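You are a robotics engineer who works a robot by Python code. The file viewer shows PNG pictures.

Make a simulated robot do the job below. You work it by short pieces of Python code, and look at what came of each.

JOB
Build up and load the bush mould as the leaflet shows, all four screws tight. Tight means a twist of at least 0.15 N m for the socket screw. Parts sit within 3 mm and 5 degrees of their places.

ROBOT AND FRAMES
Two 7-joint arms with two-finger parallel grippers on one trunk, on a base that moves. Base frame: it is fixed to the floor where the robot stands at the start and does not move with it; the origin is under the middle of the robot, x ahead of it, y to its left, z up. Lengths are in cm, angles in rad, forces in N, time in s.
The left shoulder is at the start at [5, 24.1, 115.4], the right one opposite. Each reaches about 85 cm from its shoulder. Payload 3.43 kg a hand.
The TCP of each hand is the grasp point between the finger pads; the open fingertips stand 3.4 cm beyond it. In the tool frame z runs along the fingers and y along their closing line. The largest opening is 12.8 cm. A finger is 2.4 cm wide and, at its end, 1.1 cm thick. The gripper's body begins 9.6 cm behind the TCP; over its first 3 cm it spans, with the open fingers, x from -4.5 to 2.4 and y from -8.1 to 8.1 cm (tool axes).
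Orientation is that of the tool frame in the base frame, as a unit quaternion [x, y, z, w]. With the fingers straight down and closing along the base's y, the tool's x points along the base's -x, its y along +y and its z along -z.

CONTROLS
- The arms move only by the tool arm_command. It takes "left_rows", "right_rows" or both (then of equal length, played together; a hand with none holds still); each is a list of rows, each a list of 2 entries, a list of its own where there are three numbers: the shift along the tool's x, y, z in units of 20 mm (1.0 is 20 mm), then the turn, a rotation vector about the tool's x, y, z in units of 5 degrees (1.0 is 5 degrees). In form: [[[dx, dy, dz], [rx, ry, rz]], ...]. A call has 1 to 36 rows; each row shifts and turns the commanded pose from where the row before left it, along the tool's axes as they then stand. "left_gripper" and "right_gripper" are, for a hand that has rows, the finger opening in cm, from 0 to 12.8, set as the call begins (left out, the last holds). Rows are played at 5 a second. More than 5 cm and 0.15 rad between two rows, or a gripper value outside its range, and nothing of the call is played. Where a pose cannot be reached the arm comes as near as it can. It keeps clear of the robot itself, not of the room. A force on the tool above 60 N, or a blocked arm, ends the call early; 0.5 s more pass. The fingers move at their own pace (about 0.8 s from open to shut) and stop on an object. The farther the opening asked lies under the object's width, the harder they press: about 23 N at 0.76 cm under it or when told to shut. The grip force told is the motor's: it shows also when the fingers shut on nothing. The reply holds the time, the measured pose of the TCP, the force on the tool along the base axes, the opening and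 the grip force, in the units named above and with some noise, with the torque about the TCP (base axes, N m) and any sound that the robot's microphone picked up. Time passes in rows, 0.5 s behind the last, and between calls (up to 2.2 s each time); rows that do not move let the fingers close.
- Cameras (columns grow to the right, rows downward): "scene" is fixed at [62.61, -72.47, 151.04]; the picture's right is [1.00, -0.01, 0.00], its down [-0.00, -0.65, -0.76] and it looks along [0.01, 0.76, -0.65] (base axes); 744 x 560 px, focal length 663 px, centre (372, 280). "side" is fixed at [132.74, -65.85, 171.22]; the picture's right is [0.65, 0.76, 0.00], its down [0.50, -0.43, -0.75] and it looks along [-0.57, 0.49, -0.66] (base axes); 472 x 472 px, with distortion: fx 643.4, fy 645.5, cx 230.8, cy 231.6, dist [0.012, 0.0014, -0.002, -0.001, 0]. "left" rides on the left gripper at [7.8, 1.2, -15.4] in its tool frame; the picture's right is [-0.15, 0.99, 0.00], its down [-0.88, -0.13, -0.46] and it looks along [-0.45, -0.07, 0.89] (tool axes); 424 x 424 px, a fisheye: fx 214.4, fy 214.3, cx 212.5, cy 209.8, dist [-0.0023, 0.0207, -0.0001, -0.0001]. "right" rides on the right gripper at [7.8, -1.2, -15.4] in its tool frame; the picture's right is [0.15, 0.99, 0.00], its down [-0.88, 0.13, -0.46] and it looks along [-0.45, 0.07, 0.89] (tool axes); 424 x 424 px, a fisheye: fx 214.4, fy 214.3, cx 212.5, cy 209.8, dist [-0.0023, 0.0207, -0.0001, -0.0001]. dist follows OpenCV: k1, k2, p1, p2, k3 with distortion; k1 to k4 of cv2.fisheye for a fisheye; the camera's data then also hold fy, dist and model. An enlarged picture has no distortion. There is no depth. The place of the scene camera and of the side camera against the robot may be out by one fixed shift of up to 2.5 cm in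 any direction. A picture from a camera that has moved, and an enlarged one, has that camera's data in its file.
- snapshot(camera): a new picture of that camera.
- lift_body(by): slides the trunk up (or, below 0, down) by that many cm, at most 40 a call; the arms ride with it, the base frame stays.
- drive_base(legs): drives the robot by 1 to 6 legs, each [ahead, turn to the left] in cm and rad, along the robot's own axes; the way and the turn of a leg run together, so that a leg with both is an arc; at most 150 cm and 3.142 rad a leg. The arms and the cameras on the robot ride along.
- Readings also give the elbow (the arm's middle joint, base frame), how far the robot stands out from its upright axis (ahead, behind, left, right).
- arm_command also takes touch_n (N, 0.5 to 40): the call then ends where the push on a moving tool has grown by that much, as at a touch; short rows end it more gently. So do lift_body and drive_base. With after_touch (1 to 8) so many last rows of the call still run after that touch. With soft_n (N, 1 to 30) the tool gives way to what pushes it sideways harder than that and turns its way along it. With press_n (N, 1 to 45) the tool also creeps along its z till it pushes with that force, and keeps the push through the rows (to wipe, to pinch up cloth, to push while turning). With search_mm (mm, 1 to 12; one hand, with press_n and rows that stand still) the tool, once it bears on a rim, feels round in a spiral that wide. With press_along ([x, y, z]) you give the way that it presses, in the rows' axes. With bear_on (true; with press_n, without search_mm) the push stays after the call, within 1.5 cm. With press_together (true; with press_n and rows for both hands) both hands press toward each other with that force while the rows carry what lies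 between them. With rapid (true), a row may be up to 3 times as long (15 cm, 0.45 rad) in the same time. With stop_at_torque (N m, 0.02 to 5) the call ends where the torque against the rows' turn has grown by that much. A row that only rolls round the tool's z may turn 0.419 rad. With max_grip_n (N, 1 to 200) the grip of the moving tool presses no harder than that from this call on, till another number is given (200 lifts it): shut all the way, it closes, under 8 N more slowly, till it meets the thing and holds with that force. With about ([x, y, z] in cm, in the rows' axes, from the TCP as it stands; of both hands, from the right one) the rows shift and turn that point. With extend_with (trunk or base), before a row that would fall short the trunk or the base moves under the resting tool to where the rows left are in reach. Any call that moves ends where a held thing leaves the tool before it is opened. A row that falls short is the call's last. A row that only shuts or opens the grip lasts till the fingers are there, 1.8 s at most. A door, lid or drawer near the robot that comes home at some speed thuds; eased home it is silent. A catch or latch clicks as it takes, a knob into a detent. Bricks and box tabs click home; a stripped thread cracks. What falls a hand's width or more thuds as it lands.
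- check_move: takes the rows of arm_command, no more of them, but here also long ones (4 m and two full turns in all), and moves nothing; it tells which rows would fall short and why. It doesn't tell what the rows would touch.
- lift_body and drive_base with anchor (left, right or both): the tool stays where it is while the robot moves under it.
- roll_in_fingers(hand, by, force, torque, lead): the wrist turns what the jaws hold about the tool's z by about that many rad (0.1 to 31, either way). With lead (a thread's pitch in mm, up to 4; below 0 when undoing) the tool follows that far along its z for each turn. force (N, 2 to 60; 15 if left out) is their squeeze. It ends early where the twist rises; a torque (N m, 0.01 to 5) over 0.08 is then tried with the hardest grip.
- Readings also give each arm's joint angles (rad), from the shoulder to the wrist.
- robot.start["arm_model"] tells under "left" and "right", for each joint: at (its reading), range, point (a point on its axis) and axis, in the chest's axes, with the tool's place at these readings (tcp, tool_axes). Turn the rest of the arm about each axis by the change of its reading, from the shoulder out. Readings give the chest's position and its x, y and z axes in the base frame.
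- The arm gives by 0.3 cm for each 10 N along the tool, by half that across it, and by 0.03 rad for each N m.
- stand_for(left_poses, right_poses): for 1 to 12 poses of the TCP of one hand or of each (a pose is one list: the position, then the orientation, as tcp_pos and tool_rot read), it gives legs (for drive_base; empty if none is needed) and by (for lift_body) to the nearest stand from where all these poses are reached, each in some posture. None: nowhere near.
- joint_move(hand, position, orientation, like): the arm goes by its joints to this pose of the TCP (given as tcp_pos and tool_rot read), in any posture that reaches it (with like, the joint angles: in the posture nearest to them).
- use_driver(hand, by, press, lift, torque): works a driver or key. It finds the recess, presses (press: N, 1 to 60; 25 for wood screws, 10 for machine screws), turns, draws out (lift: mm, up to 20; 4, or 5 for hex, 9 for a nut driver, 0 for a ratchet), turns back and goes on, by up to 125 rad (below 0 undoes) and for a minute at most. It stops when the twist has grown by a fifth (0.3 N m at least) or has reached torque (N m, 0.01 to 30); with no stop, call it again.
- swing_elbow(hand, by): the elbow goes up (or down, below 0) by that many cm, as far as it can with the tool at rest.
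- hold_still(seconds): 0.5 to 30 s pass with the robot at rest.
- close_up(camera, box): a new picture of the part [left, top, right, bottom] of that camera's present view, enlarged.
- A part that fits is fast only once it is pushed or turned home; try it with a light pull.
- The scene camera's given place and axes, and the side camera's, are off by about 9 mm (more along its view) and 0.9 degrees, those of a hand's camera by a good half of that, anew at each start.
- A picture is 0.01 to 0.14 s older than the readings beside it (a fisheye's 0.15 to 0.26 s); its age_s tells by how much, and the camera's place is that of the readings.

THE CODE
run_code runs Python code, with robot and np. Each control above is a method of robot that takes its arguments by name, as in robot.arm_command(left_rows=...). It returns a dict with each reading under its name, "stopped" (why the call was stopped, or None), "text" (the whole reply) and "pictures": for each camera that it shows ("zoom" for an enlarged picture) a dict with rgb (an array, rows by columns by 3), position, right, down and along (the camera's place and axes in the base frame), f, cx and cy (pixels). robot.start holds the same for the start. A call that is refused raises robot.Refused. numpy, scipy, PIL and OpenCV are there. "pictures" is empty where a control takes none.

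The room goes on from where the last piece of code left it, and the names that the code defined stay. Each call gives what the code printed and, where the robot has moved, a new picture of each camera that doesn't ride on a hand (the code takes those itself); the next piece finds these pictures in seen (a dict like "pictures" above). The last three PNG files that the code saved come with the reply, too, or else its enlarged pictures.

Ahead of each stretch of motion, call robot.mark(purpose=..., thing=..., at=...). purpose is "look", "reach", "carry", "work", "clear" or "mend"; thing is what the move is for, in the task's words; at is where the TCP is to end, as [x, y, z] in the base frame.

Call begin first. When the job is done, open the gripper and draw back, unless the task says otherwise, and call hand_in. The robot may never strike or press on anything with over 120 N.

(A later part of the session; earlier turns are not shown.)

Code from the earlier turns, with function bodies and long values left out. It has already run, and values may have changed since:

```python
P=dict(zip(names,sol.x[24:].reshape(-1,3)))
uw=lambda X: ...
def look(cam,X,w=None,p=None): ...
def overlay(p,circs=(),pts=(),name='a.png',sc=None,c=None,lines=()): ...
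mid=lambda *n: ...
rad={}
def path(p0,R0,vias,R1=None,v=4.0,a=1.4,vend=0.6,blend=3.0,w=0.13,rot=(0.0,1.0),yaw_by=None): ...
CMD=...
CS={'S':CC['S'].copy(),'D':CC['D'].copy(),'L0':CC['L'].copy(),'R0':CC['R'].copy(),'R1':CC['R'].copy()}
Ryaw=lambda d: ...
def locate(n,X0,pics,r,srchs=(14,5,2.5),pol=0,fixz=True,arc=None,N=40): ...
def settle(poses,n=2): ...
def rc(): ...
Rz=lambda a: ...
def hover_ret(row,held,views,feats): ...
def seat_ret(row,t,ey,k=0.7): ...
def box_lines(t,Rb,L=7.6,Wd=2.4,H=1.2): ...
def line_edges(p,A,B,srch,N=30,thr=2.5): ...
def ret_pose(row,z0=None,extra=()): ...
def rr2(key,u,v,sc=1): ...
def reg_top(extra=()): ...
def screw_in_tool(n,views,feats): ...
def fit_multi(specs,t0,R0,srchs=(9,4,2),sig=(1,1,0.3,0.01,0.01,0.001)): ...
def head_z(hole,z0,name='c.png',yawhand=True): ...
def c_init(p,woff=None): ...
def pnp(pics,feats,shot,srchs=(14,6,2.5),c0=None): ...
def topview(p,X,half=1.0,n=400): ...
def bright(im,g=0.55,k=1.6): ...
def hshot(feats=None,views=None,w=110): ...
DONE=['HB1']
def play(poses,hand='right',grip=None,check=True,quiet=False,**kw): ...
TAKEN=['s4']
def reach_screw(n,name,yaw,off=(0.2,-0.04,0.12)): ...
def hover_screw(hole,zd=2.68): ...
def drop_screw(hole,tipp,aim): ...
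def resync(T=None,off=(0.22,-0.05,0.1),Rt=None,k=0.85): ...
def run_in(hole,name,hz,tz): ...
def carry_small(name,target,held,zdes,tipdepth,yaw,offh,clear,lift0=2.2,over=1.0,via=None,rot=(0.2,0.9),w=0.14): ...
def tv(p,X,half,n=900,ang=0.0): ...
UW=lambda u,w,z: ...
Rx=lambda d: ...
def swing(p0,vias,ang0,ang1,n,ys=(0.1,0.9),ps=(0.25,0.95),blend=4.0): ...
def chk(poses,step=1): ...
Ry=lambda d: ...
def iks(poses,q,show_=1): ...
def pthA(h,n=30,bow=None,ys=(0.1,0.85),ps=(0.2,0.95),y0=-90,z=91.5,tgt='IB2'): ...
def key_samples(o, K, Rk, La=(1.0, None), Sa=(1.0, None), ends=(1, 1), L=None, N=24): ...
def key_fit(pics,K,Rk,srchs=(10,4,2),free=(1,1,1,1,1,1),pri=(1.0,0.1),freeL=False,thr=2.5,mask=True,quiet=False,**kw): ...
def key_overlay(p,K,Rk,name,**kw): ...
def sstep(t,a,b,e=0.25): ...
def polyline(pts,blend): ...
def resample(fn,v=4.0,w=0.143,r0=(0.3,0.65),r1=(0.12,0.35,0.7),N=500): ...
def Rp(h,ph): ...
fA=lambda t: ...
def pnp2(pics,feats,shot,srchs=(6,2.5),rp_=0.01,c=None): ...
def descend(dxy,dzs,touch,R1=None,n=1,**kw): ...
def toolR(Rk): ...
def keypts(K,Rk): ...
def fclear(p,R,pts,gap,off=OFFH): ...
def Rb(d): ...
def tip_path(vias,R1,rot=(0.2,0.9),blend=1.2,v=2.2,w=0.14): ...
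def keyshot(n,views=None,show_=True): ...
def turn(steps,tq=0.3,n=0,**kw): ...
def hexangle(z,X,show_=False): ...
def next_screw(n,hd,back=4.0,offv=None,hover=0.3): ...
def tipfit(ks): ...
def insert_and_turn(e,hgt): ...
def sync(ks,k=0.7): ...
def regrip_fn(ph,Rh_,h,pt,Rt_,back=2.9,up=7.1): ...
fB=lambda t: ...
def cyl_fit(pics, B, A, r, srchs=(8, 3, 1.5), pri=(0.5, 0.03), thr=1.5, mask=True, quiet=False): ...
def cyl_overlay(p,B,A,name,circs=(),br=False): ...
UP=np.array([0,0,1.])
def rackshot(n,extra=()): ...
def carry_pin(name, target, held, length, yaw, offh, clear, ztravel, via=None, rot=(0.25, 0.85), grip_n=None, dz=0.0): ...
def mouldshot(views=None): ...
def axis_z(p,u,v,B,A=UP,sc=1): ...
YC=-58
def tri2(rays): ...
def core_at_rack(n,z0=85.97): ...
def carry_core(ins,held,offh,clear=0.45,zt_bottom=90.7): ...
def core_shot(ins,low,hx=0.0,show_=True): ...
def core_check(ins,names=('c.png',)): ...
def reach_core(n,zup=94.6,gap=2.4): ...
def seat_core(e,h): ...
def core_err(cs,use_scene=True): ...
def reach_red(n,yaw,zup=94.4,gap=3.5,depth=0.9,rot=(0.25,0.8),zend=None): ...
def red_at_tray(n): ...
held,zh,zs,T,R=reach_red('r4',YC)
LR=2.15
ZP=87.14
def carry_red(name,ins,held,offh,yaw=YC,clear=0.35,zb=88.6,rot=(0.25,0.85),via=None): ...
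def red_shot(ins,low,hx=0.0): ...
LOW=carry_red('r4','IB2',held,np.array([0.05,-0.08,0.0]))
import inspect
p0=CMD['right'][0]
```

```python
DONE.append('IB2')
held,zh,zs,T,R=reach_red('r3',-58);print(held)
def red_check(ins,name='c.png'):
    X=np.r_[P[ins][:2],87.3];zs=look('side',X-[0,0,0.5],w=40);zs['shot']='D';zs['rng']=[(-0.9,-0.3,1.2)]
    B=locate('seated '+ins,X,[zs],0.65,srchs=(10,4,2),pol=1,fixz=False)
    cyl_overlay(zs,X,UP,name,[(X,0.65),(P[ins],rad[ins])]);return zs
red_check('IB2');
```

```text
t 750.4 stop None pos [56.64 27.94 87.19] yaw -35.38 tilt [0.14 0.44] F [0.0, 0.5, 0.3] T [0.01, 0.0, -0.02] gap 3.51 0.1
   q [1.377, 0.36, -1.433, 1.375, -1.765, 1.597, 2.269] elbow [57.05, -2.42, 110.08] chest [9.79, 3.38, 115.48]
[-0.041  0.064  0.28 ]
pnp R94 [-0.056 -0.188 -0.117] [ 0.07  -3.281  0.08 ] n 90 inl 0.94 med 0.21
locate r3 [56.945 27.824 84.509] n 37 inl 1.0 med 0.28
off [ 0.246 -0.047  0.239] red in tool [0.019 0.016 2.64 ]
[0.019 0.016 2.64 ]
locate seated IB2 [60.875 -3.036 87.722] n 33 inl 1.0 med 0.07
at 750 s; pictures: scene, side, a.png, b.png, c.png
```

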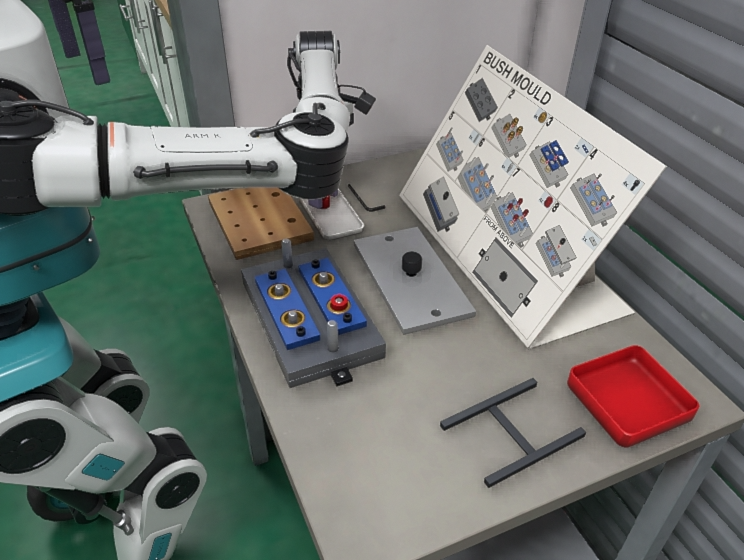

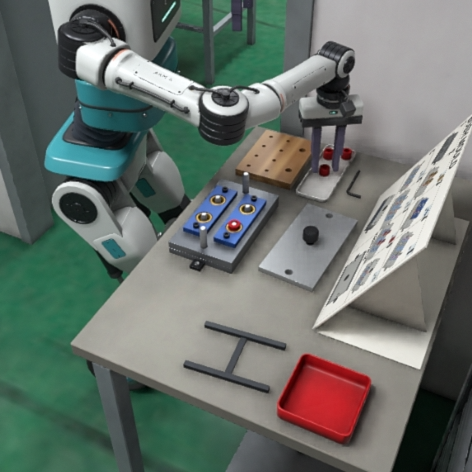

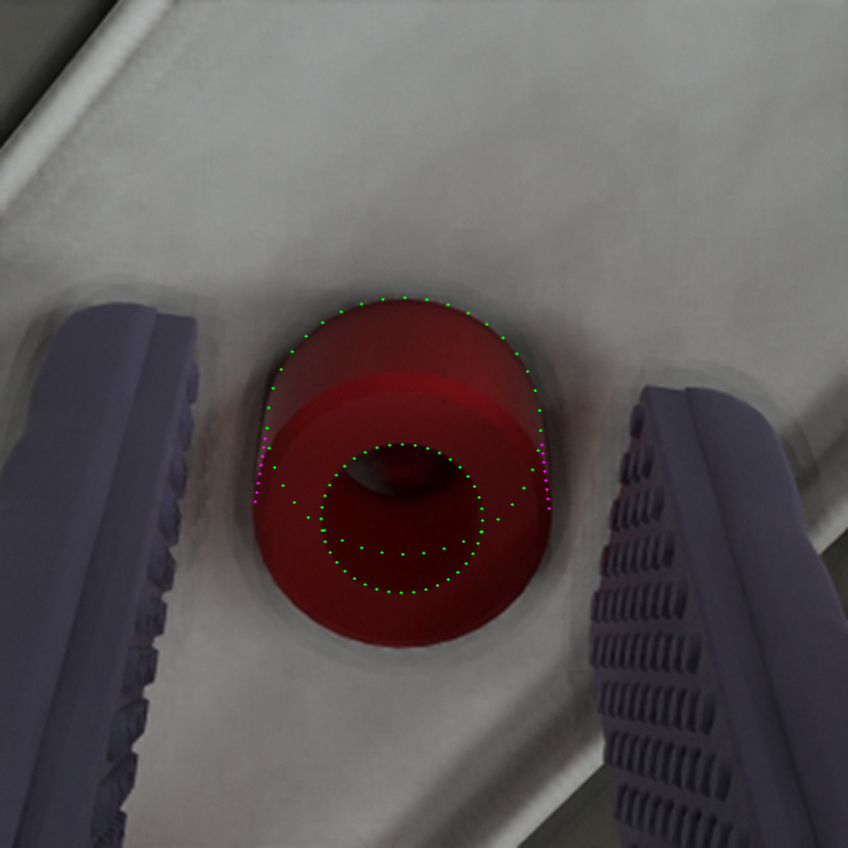

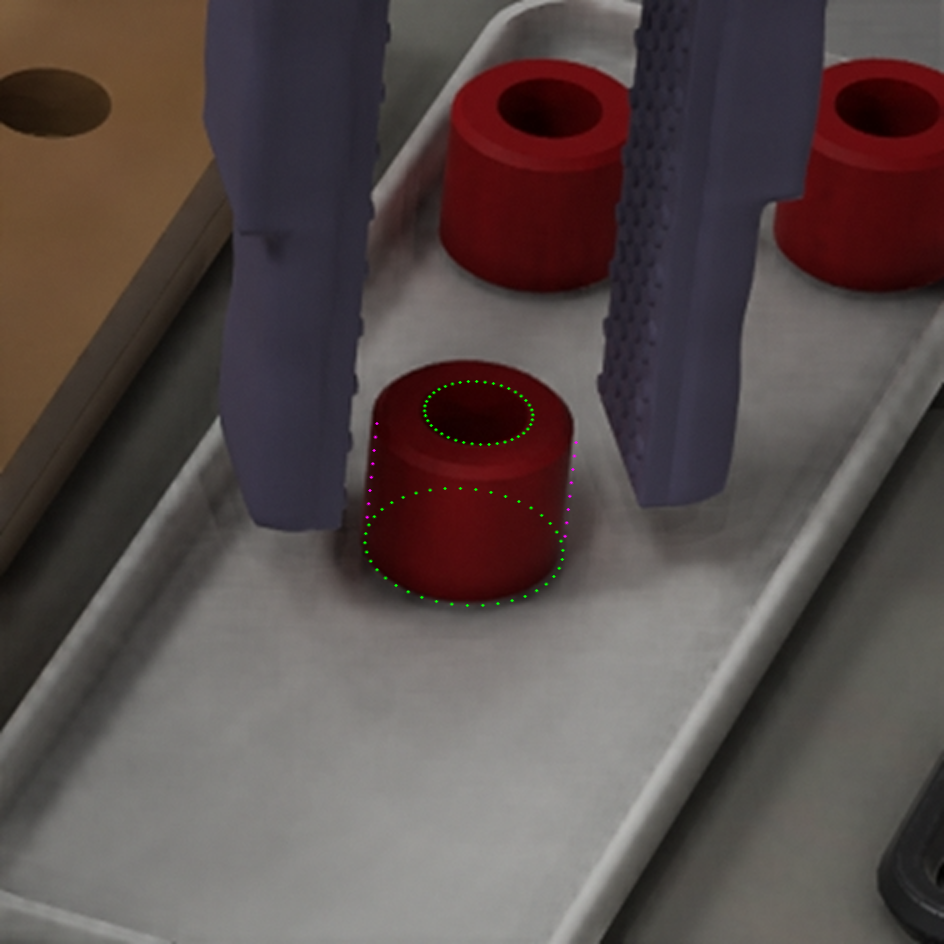

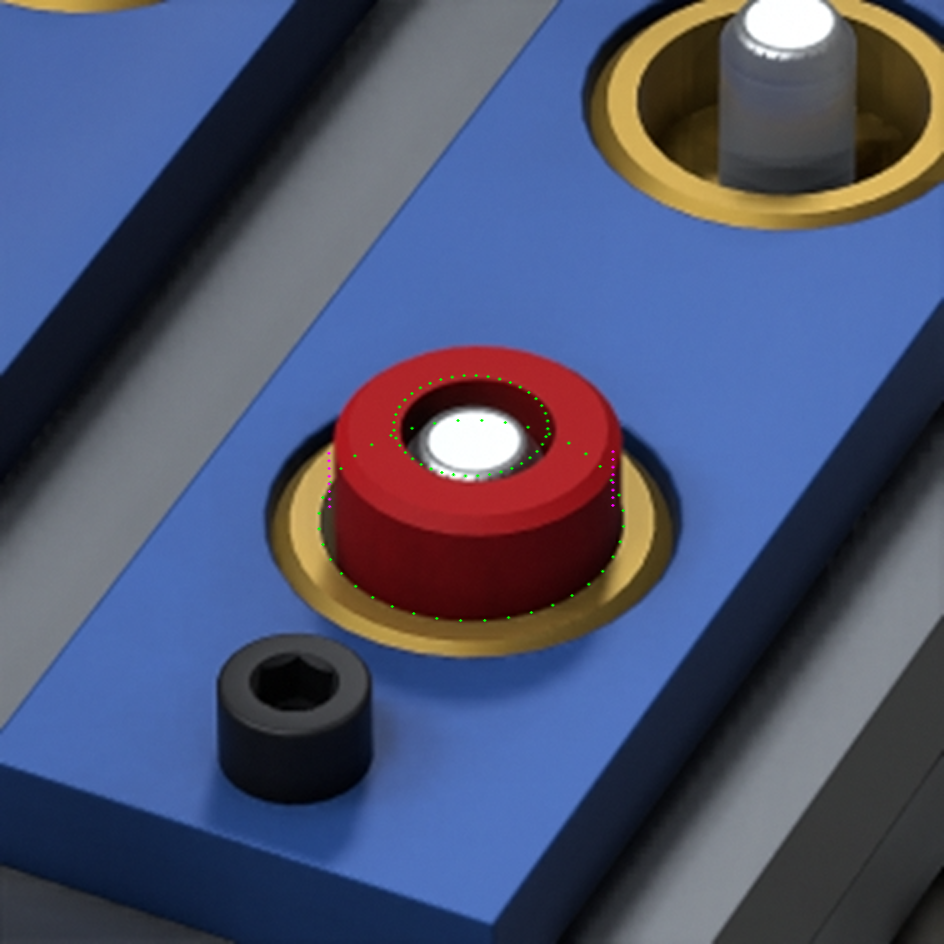

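```python
LR=2.08
LOW=carry_red('r3','IB1',held,np.array([0.13,-0.16,0.05]),clear=0.35);e=red_shot('IB1',LOW,held[0])
```

```text
t 754.2 stop None pos [57.85  3.24 92.26] yaw -35.17 tilt [0.14 0.44] F [0.5, -0.3, 0.3] T [-0.01, -0.02, -0.01] gap 2.3 15.3
   q [1.374, 1.182, -1.328, 2.117, -1.607, 1.655, 2.192] elbow [55.79, -26.73, 113.26] chest [9.65, 3.28, 115.42]
12 [-0.014  0.085  0.1  ]
pnp R95 [ 0.017 -0.065 -0.029] [ 0.116 -3.782 -0.792] n 138 inl 0.95 med 0.19
off [ 0.202 -0.148  0.063] tilt [0.199 0.449]
bottom by tool [0.089 0.049 0.363]
locate top [58.091  3.023 89.615] n 78 inl 0.99 med 0.26
err [0.088 0.055 0.395] in tool [ 0.015 -0.005  2.608]
at 754 s; pictures: scene, side, a.png, b.png, c.png
```

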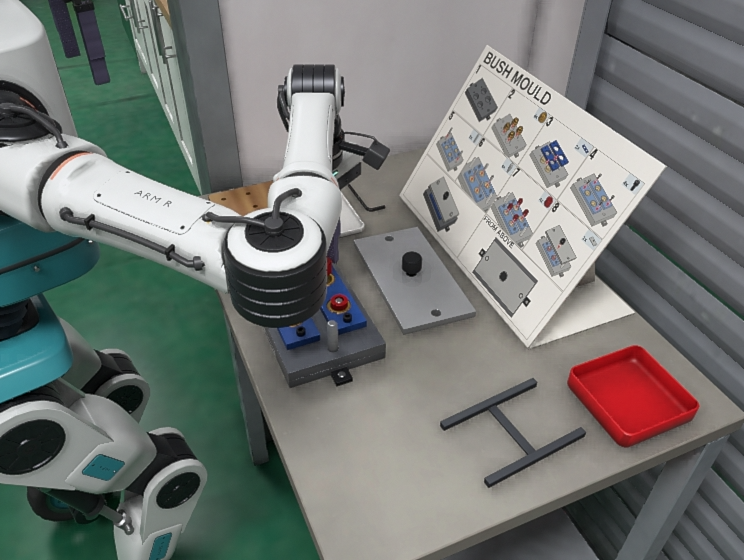

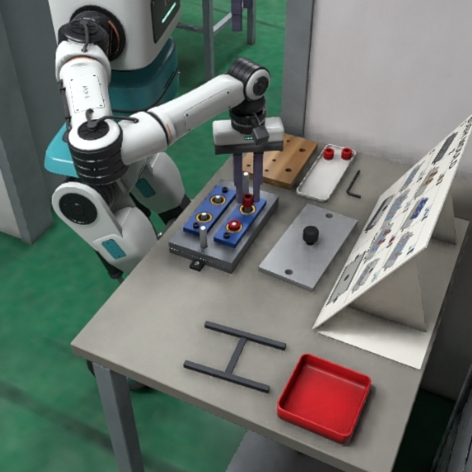

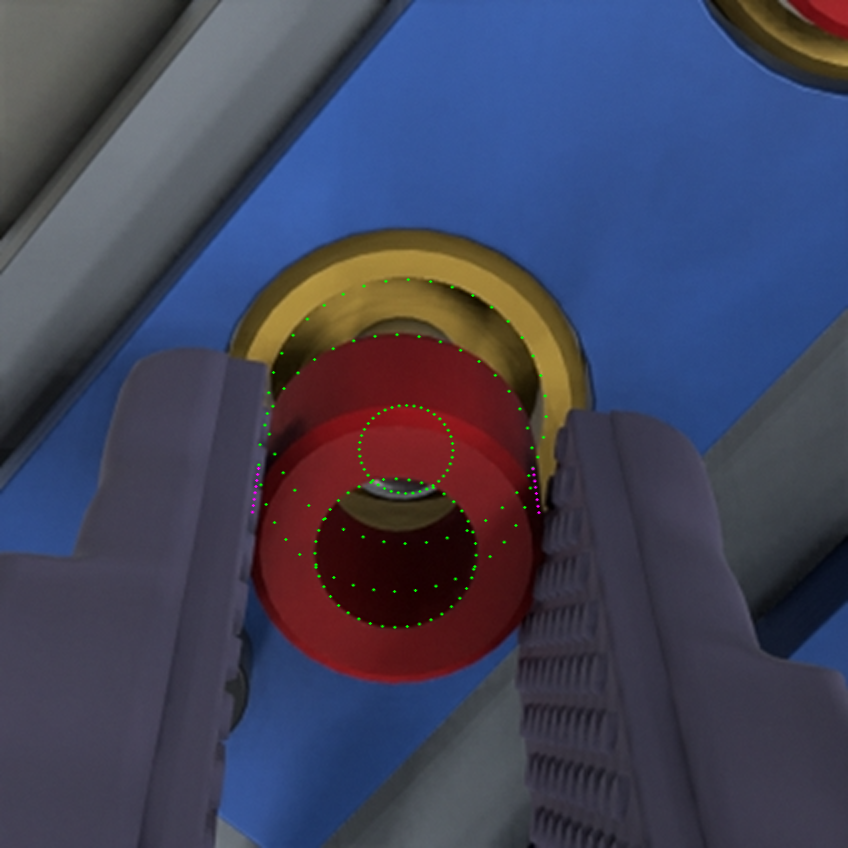

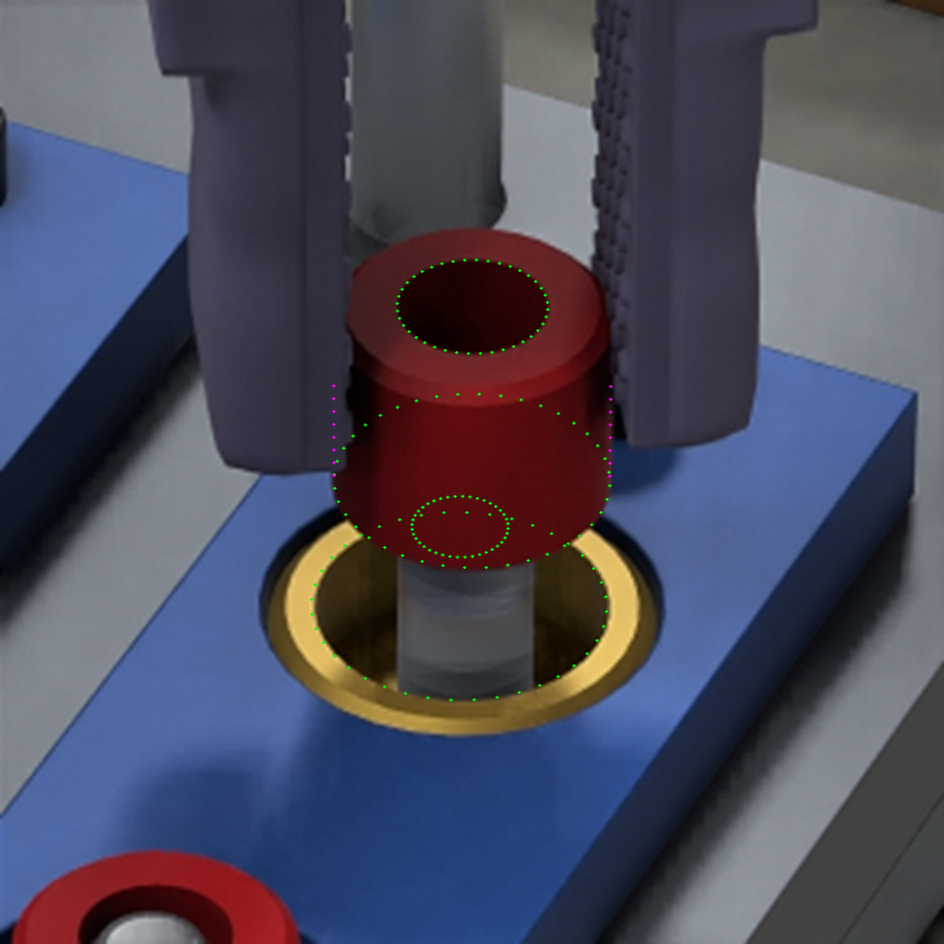

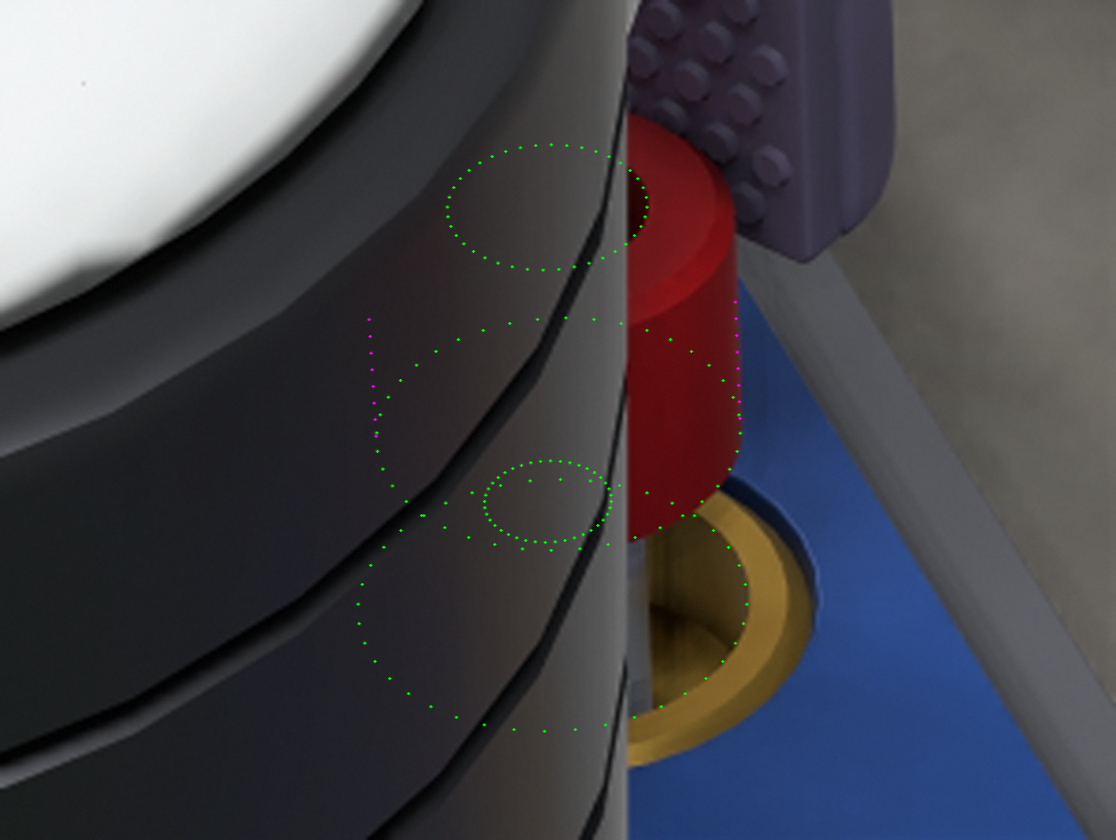

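```python
p0=CMD['right'][0]
robot.mark(purpose='carry',thing='red bush',at=list(map(float,p0+[-0.08,-0.05,-2.33])))
r=descend((-0.08,-0.05),[0.28,0.4,0.45,0.45,0.35,0.25,0.15],5,n=2);print(rc(),CMD['right'][0]-p0)
e=red_shot('IB1',LOW,held[0])
```

```text
t 755.9 stop stopped in row 6 (right hand): the force on the tool changed by as much as was asked; the commanded pose now lies on the row's line, as far along as the tool got pos [57.8   3.16 90.55] yaw -35.27 tilt [0.03 0.47] F [-0.6, -0.5, 0.0] T [0.0, -0.03, -0.02] gap 2.3 15.4
   q [1.34, 1.182, -1.342, 2.121, -1.641, 1.621, 2.194] elbow [55.55, -27.09, 112.75] chest [9.66, 3.29, 115.42]
[ 0.016  0.055 -0.004] [-0.08  -0.05  -1.606]
pnp R96 [ 0.008 -0.116 -0.099] [-0.504 -0.275 -0.26 ] n 121 inl 0.98 med 0.21
off [ 0.148 -0.088  0.132] tilt [0.244 0.431]
bottom by tool [-0.042  0.058 -1.174]
locate top [57.963  3.025 88.102] n 73 inl 0.97 med 0.31
err [-0.038  0.057 -1.118] in tool [ 0.023 -0.001  2.584]
at 756 s; pictures: scene, side, a.png, b.png, c.png
```

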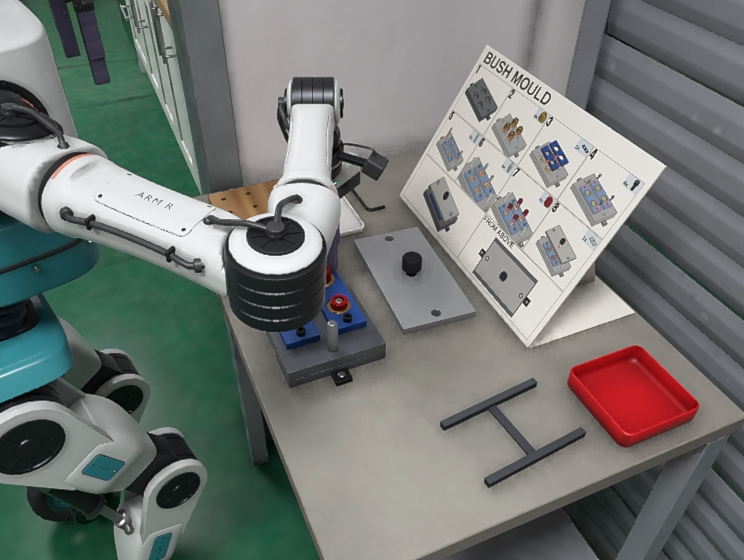

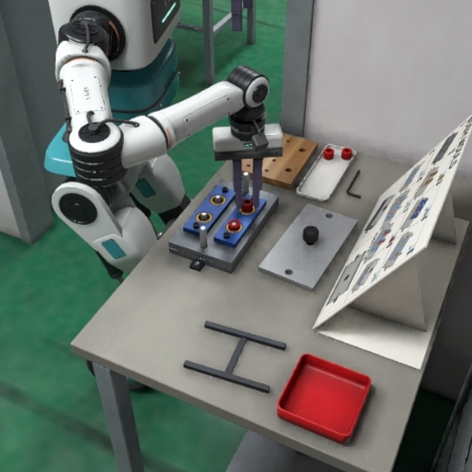

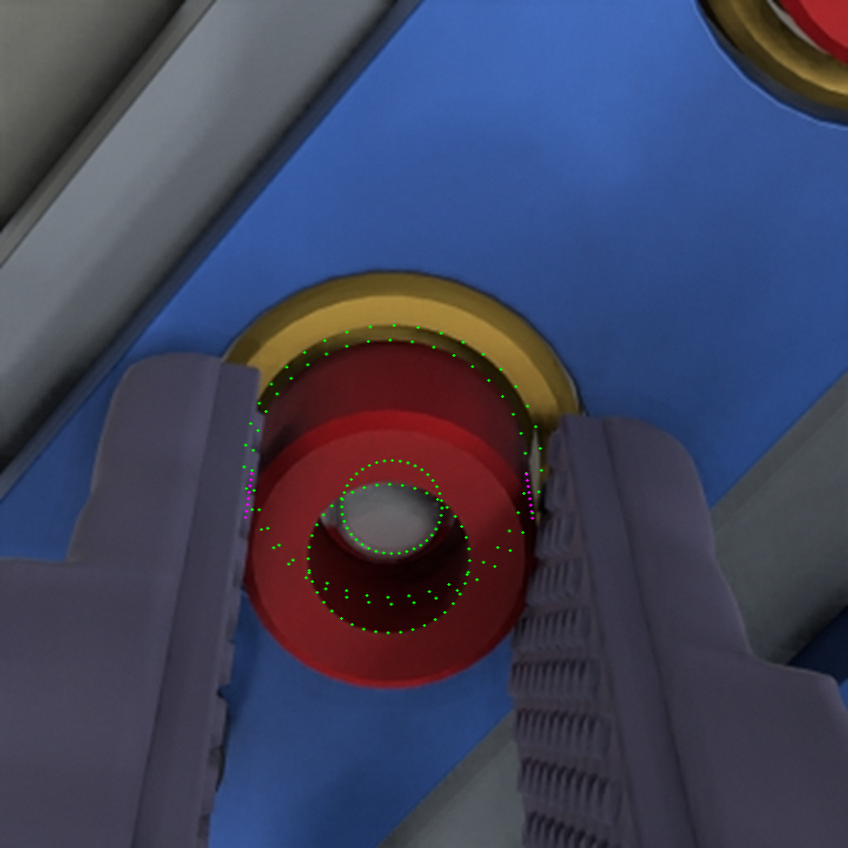

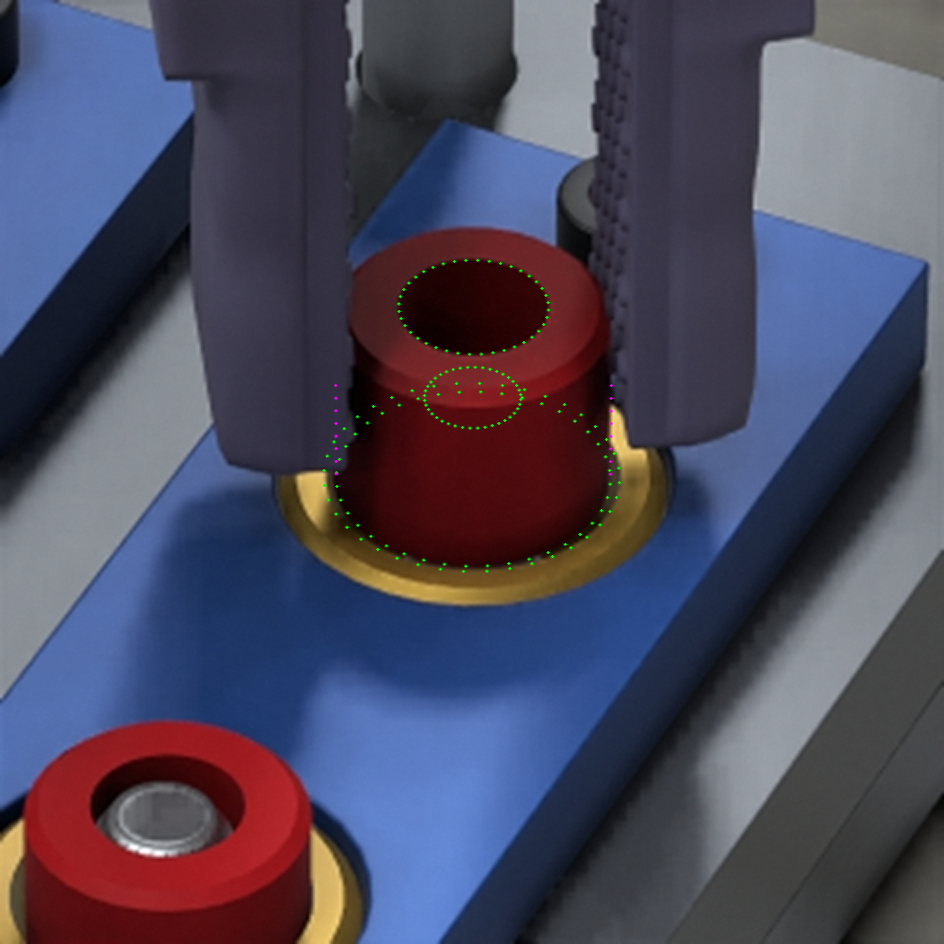

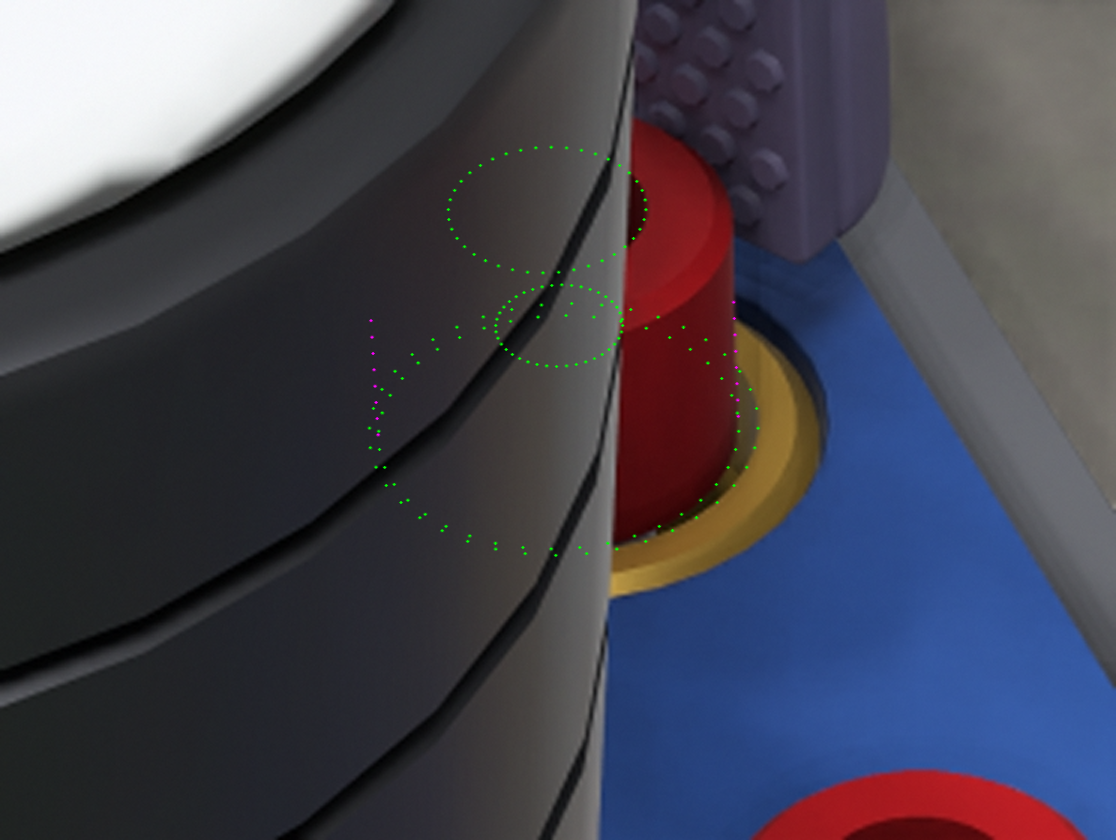

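```python
p0=CMD['right'][0]
r=descend((0.03,-0.04),[0.25,0.25,0.2,0.15],7,n=2);print(rc(),CMD['right'][0]-p0)
e=red_shot('IB1',LOW,held[0])
```

```text
t 757.2 stop None pos [57.88  3.07 89.88] yaw -35.27 tilt [0.03 0.47] F [-0.2, 0.4, -0.4] T [0.0, 0.0, -0.02] gap 2.3 15.4
   q [1.323, 1.182, -1.351, 2.115, -1.66, 1.604, 2.189] elbow [55.72, -26.99, 112.59] chest [9.65, 3.29, 115.42]
[0.066 0.005 0.176] [ 0.03 -0.04 -0.85]
pnp R97 [-0.016 -0.002  0.058] [-0.106 -0.496 -2.794] n 117 inl 1.0 med 0.16
off [ 0.259 -0.035  0.213] tilt [0.18  0.443]
bottom by tool [ 0.093  0.072 -1.943]
locate top [58.119  3.03  87.356] n 71 inl 0.86 med 0.4
err [ 0.115  0.062 -1.864] in tool [ 0.043 -0.005  2.561]
at 757 s; pictures: scene, side, a.png, b.png, c.png
```

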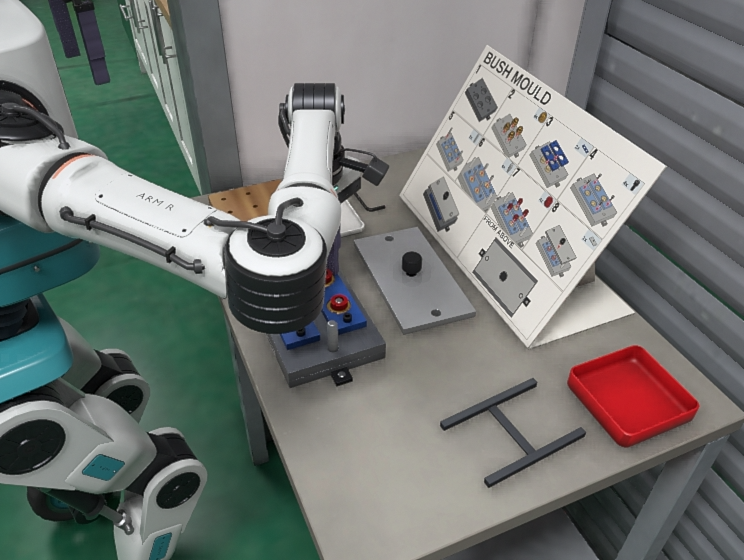

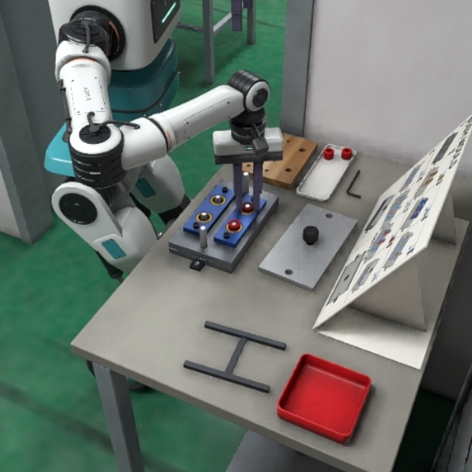

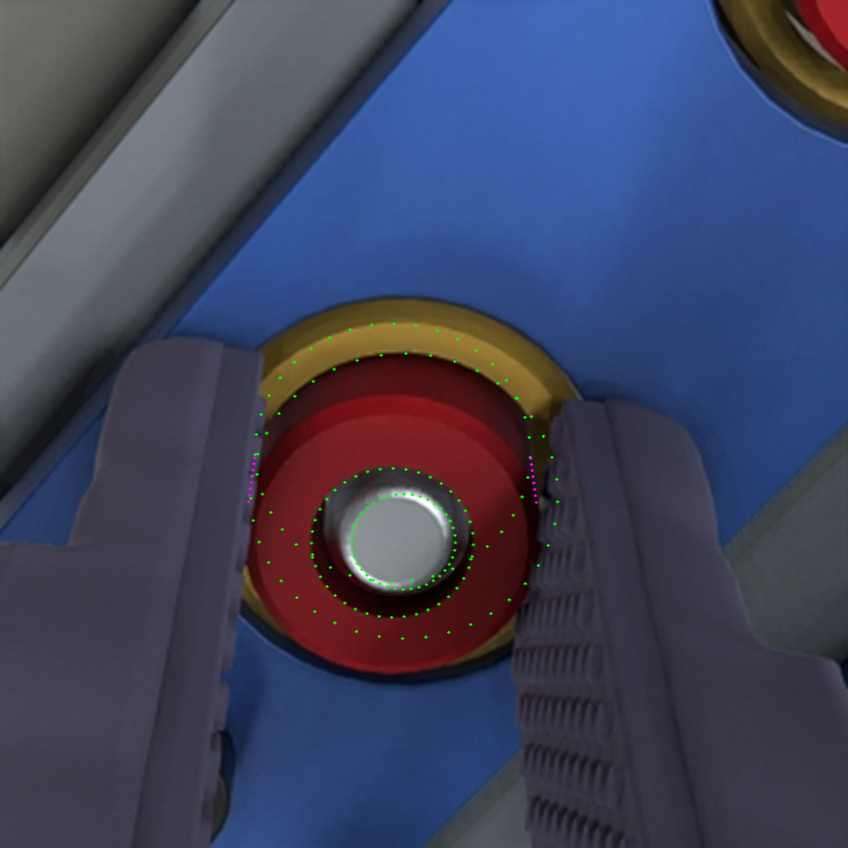

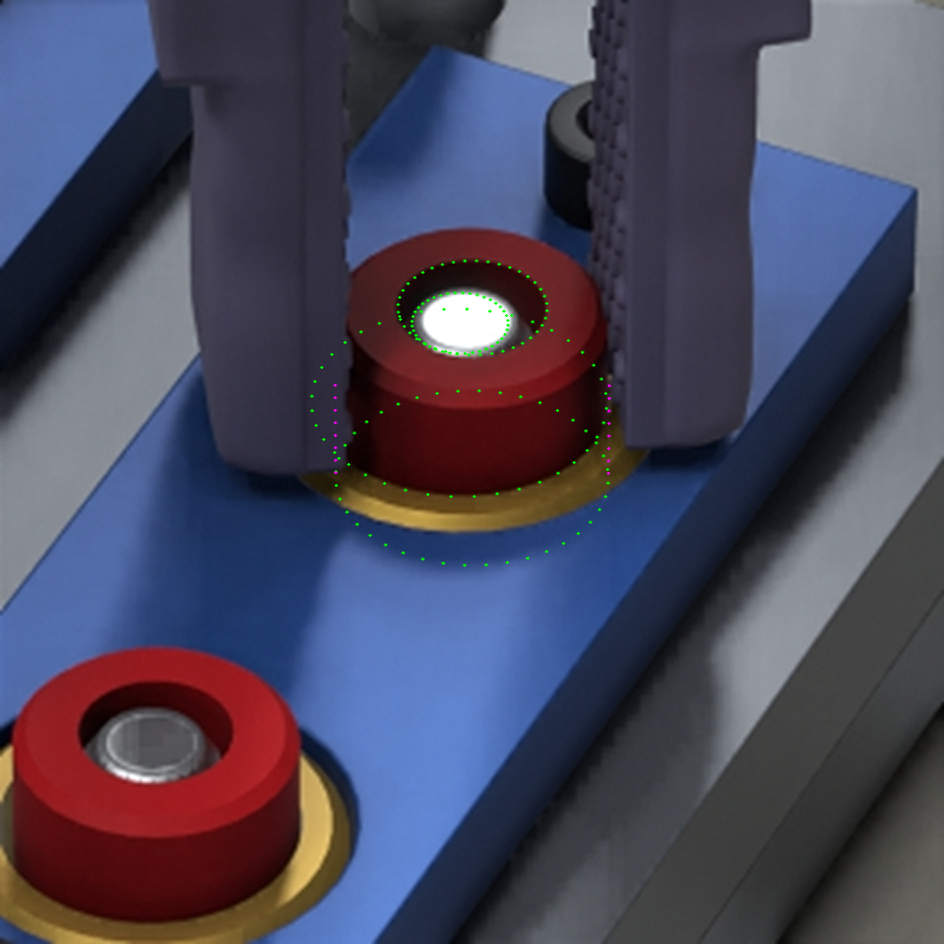

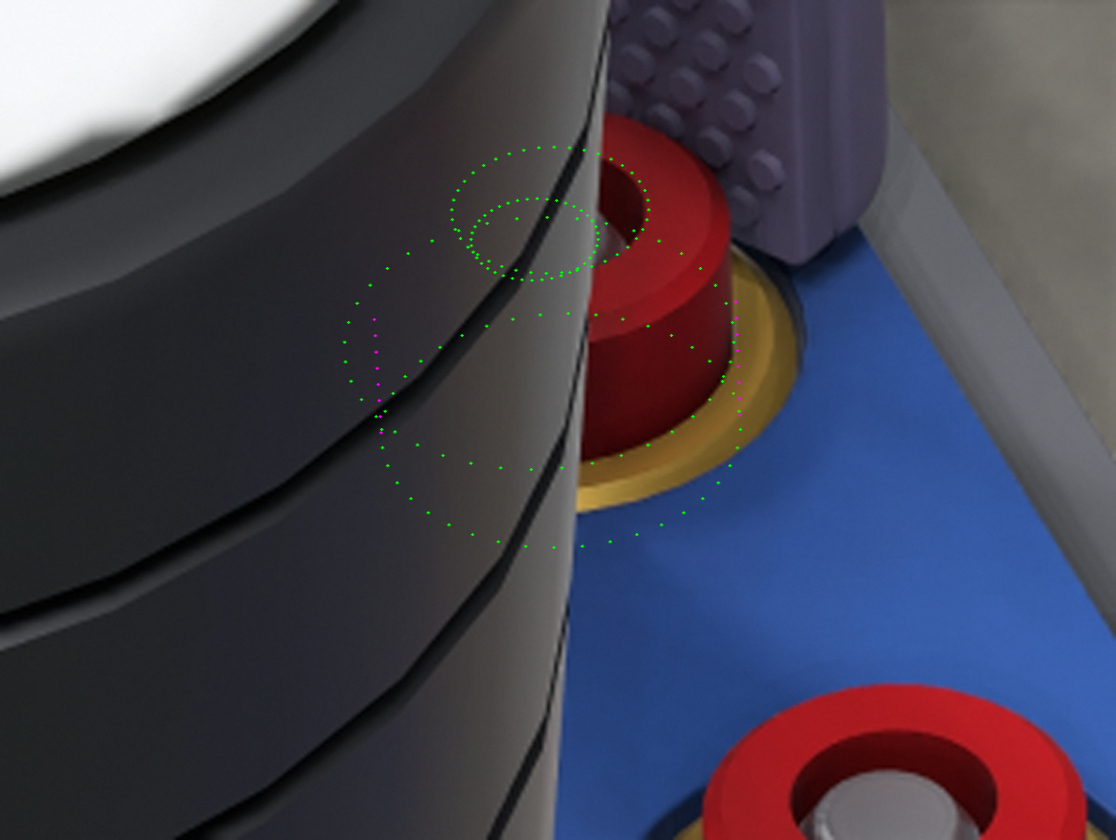

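```python
print(uw(P['r1']),uw(P['r2']))
p0,R0=CMD['right'];T=p0+[0.26,-0.035,0.21]
zs=look('side',T+[0,0,8],w=130);zs['shot']='D'
L=[]
for zz in(-9.6,-12.6):
    cs=[T+R0@np.array([x,y,zz]) for x,y in((-4.5,-8.1),(-4.5,8.1),(2.4,8.1),(2.4,-8.1))]
    L+=[(cs[i],cs[(i+1)%4]) for i in range(4)]
overlay(zs,name='a.png',c=CS['D'],lines=L)
L=[(UW(50,18.2,82.2),UW(80,18.2,82.2))] if UW.__code__.co_argcount>=3 else []
zs=look('side',P['r1']+[0,3,0],w=170);zs['shot']='D';overlay(zs,name='b.png',c=CS['D'],lines=L)
zc=look('scene',P['r1']+[0,3,0],w=300);zc['shot']='S';overlay(zc,name='c.png',c=CS['S'],lines=L)
```

```text
[65.663 11.86 ] [61.883 10.018]
at 757 s; pictures: a.png, b.png, c.png
```

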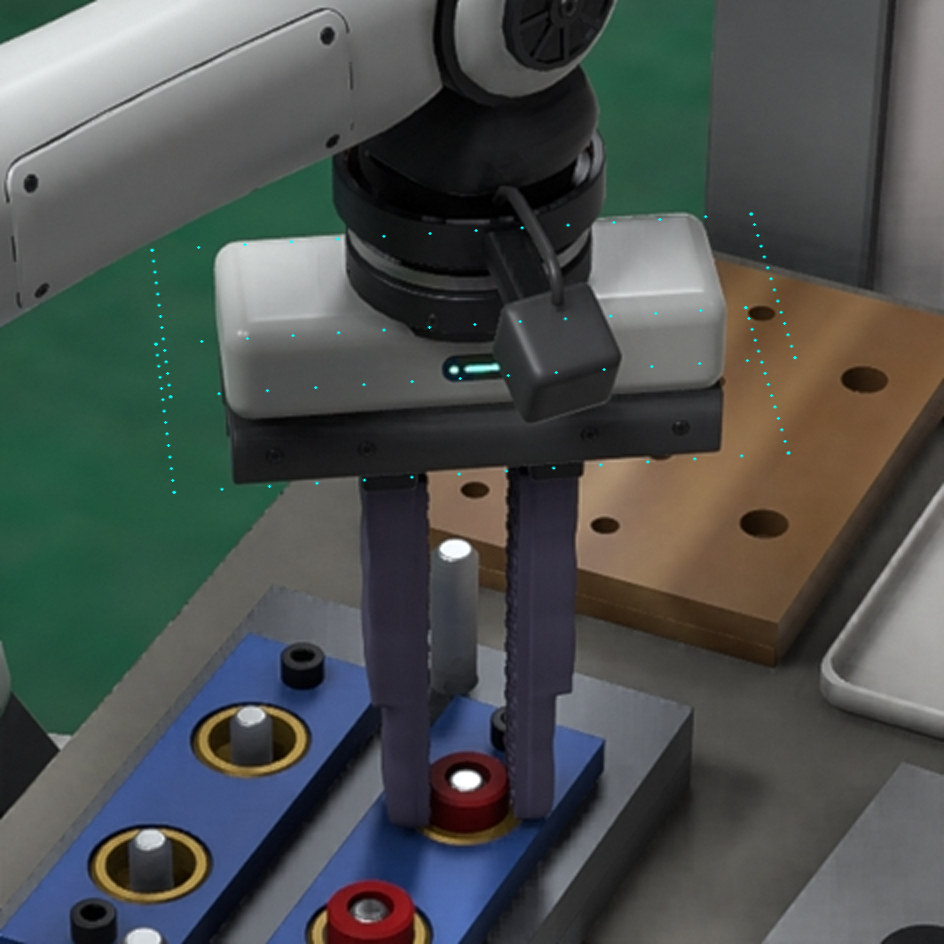

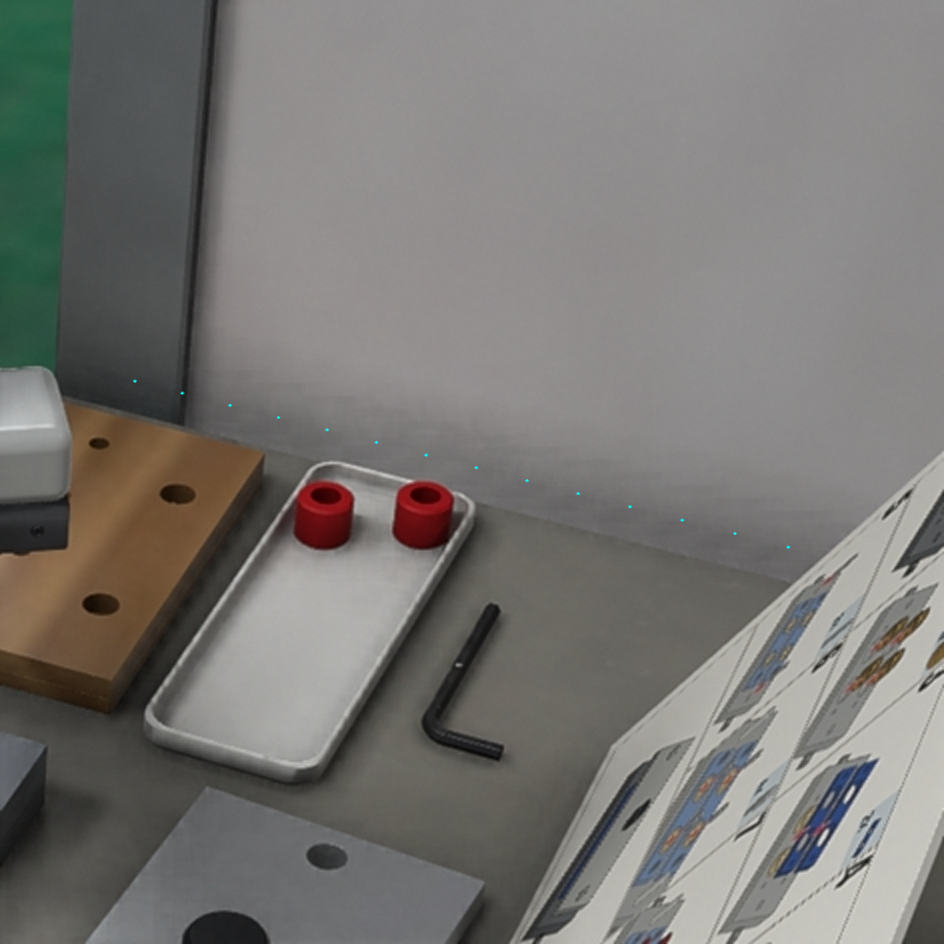

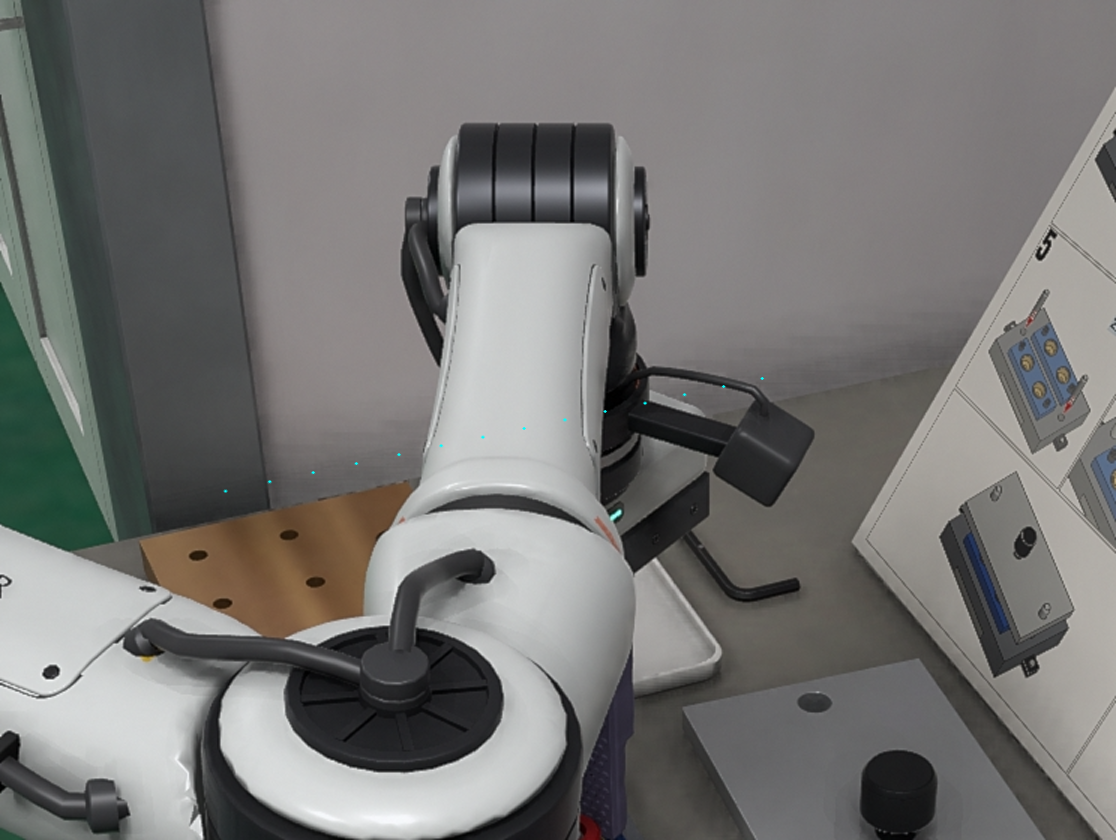

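```python
DONE.append('IB1')
held,zh,zs,T,R=reach_red('r2',-15);print(held)
red_check('IB1');
```

```text
t 761.0 stop None pos [52.88 33.46 87.33] yaw 7.79 tilt [0.32 0.37] F [-0.3, 0.4, -0.4] T [0.0, 0.0, 0.0] gap 3.53 0.2
   q [1.419, 0.162, -1.471, 1.215, -1.744, 1.583, 1.559] elbow [54.35, 3.18, 110.57] chest [9.8, 3.3, 115.04]
[0.019 0.122 0.42 ]
pnp R98 [-0.022 -0.137 -0.008] [ 0.1    1.32  -0.417] n 103 inl 1.0 med 0.1
locate r2 [53.118 33.297 84.509] n 32 inl 1.0 med 0.28
off [ 0.289 -0.002  0.376] red in tool [-0.055  0.044  2.777]
[-0.055  0.044  2.777]
locate seated IB1 [58.288  2.766 87.658] n 31 inl 1.0 med 0.07
at 761 s; pictures: scene, side, a.png, b.png, c.png
```

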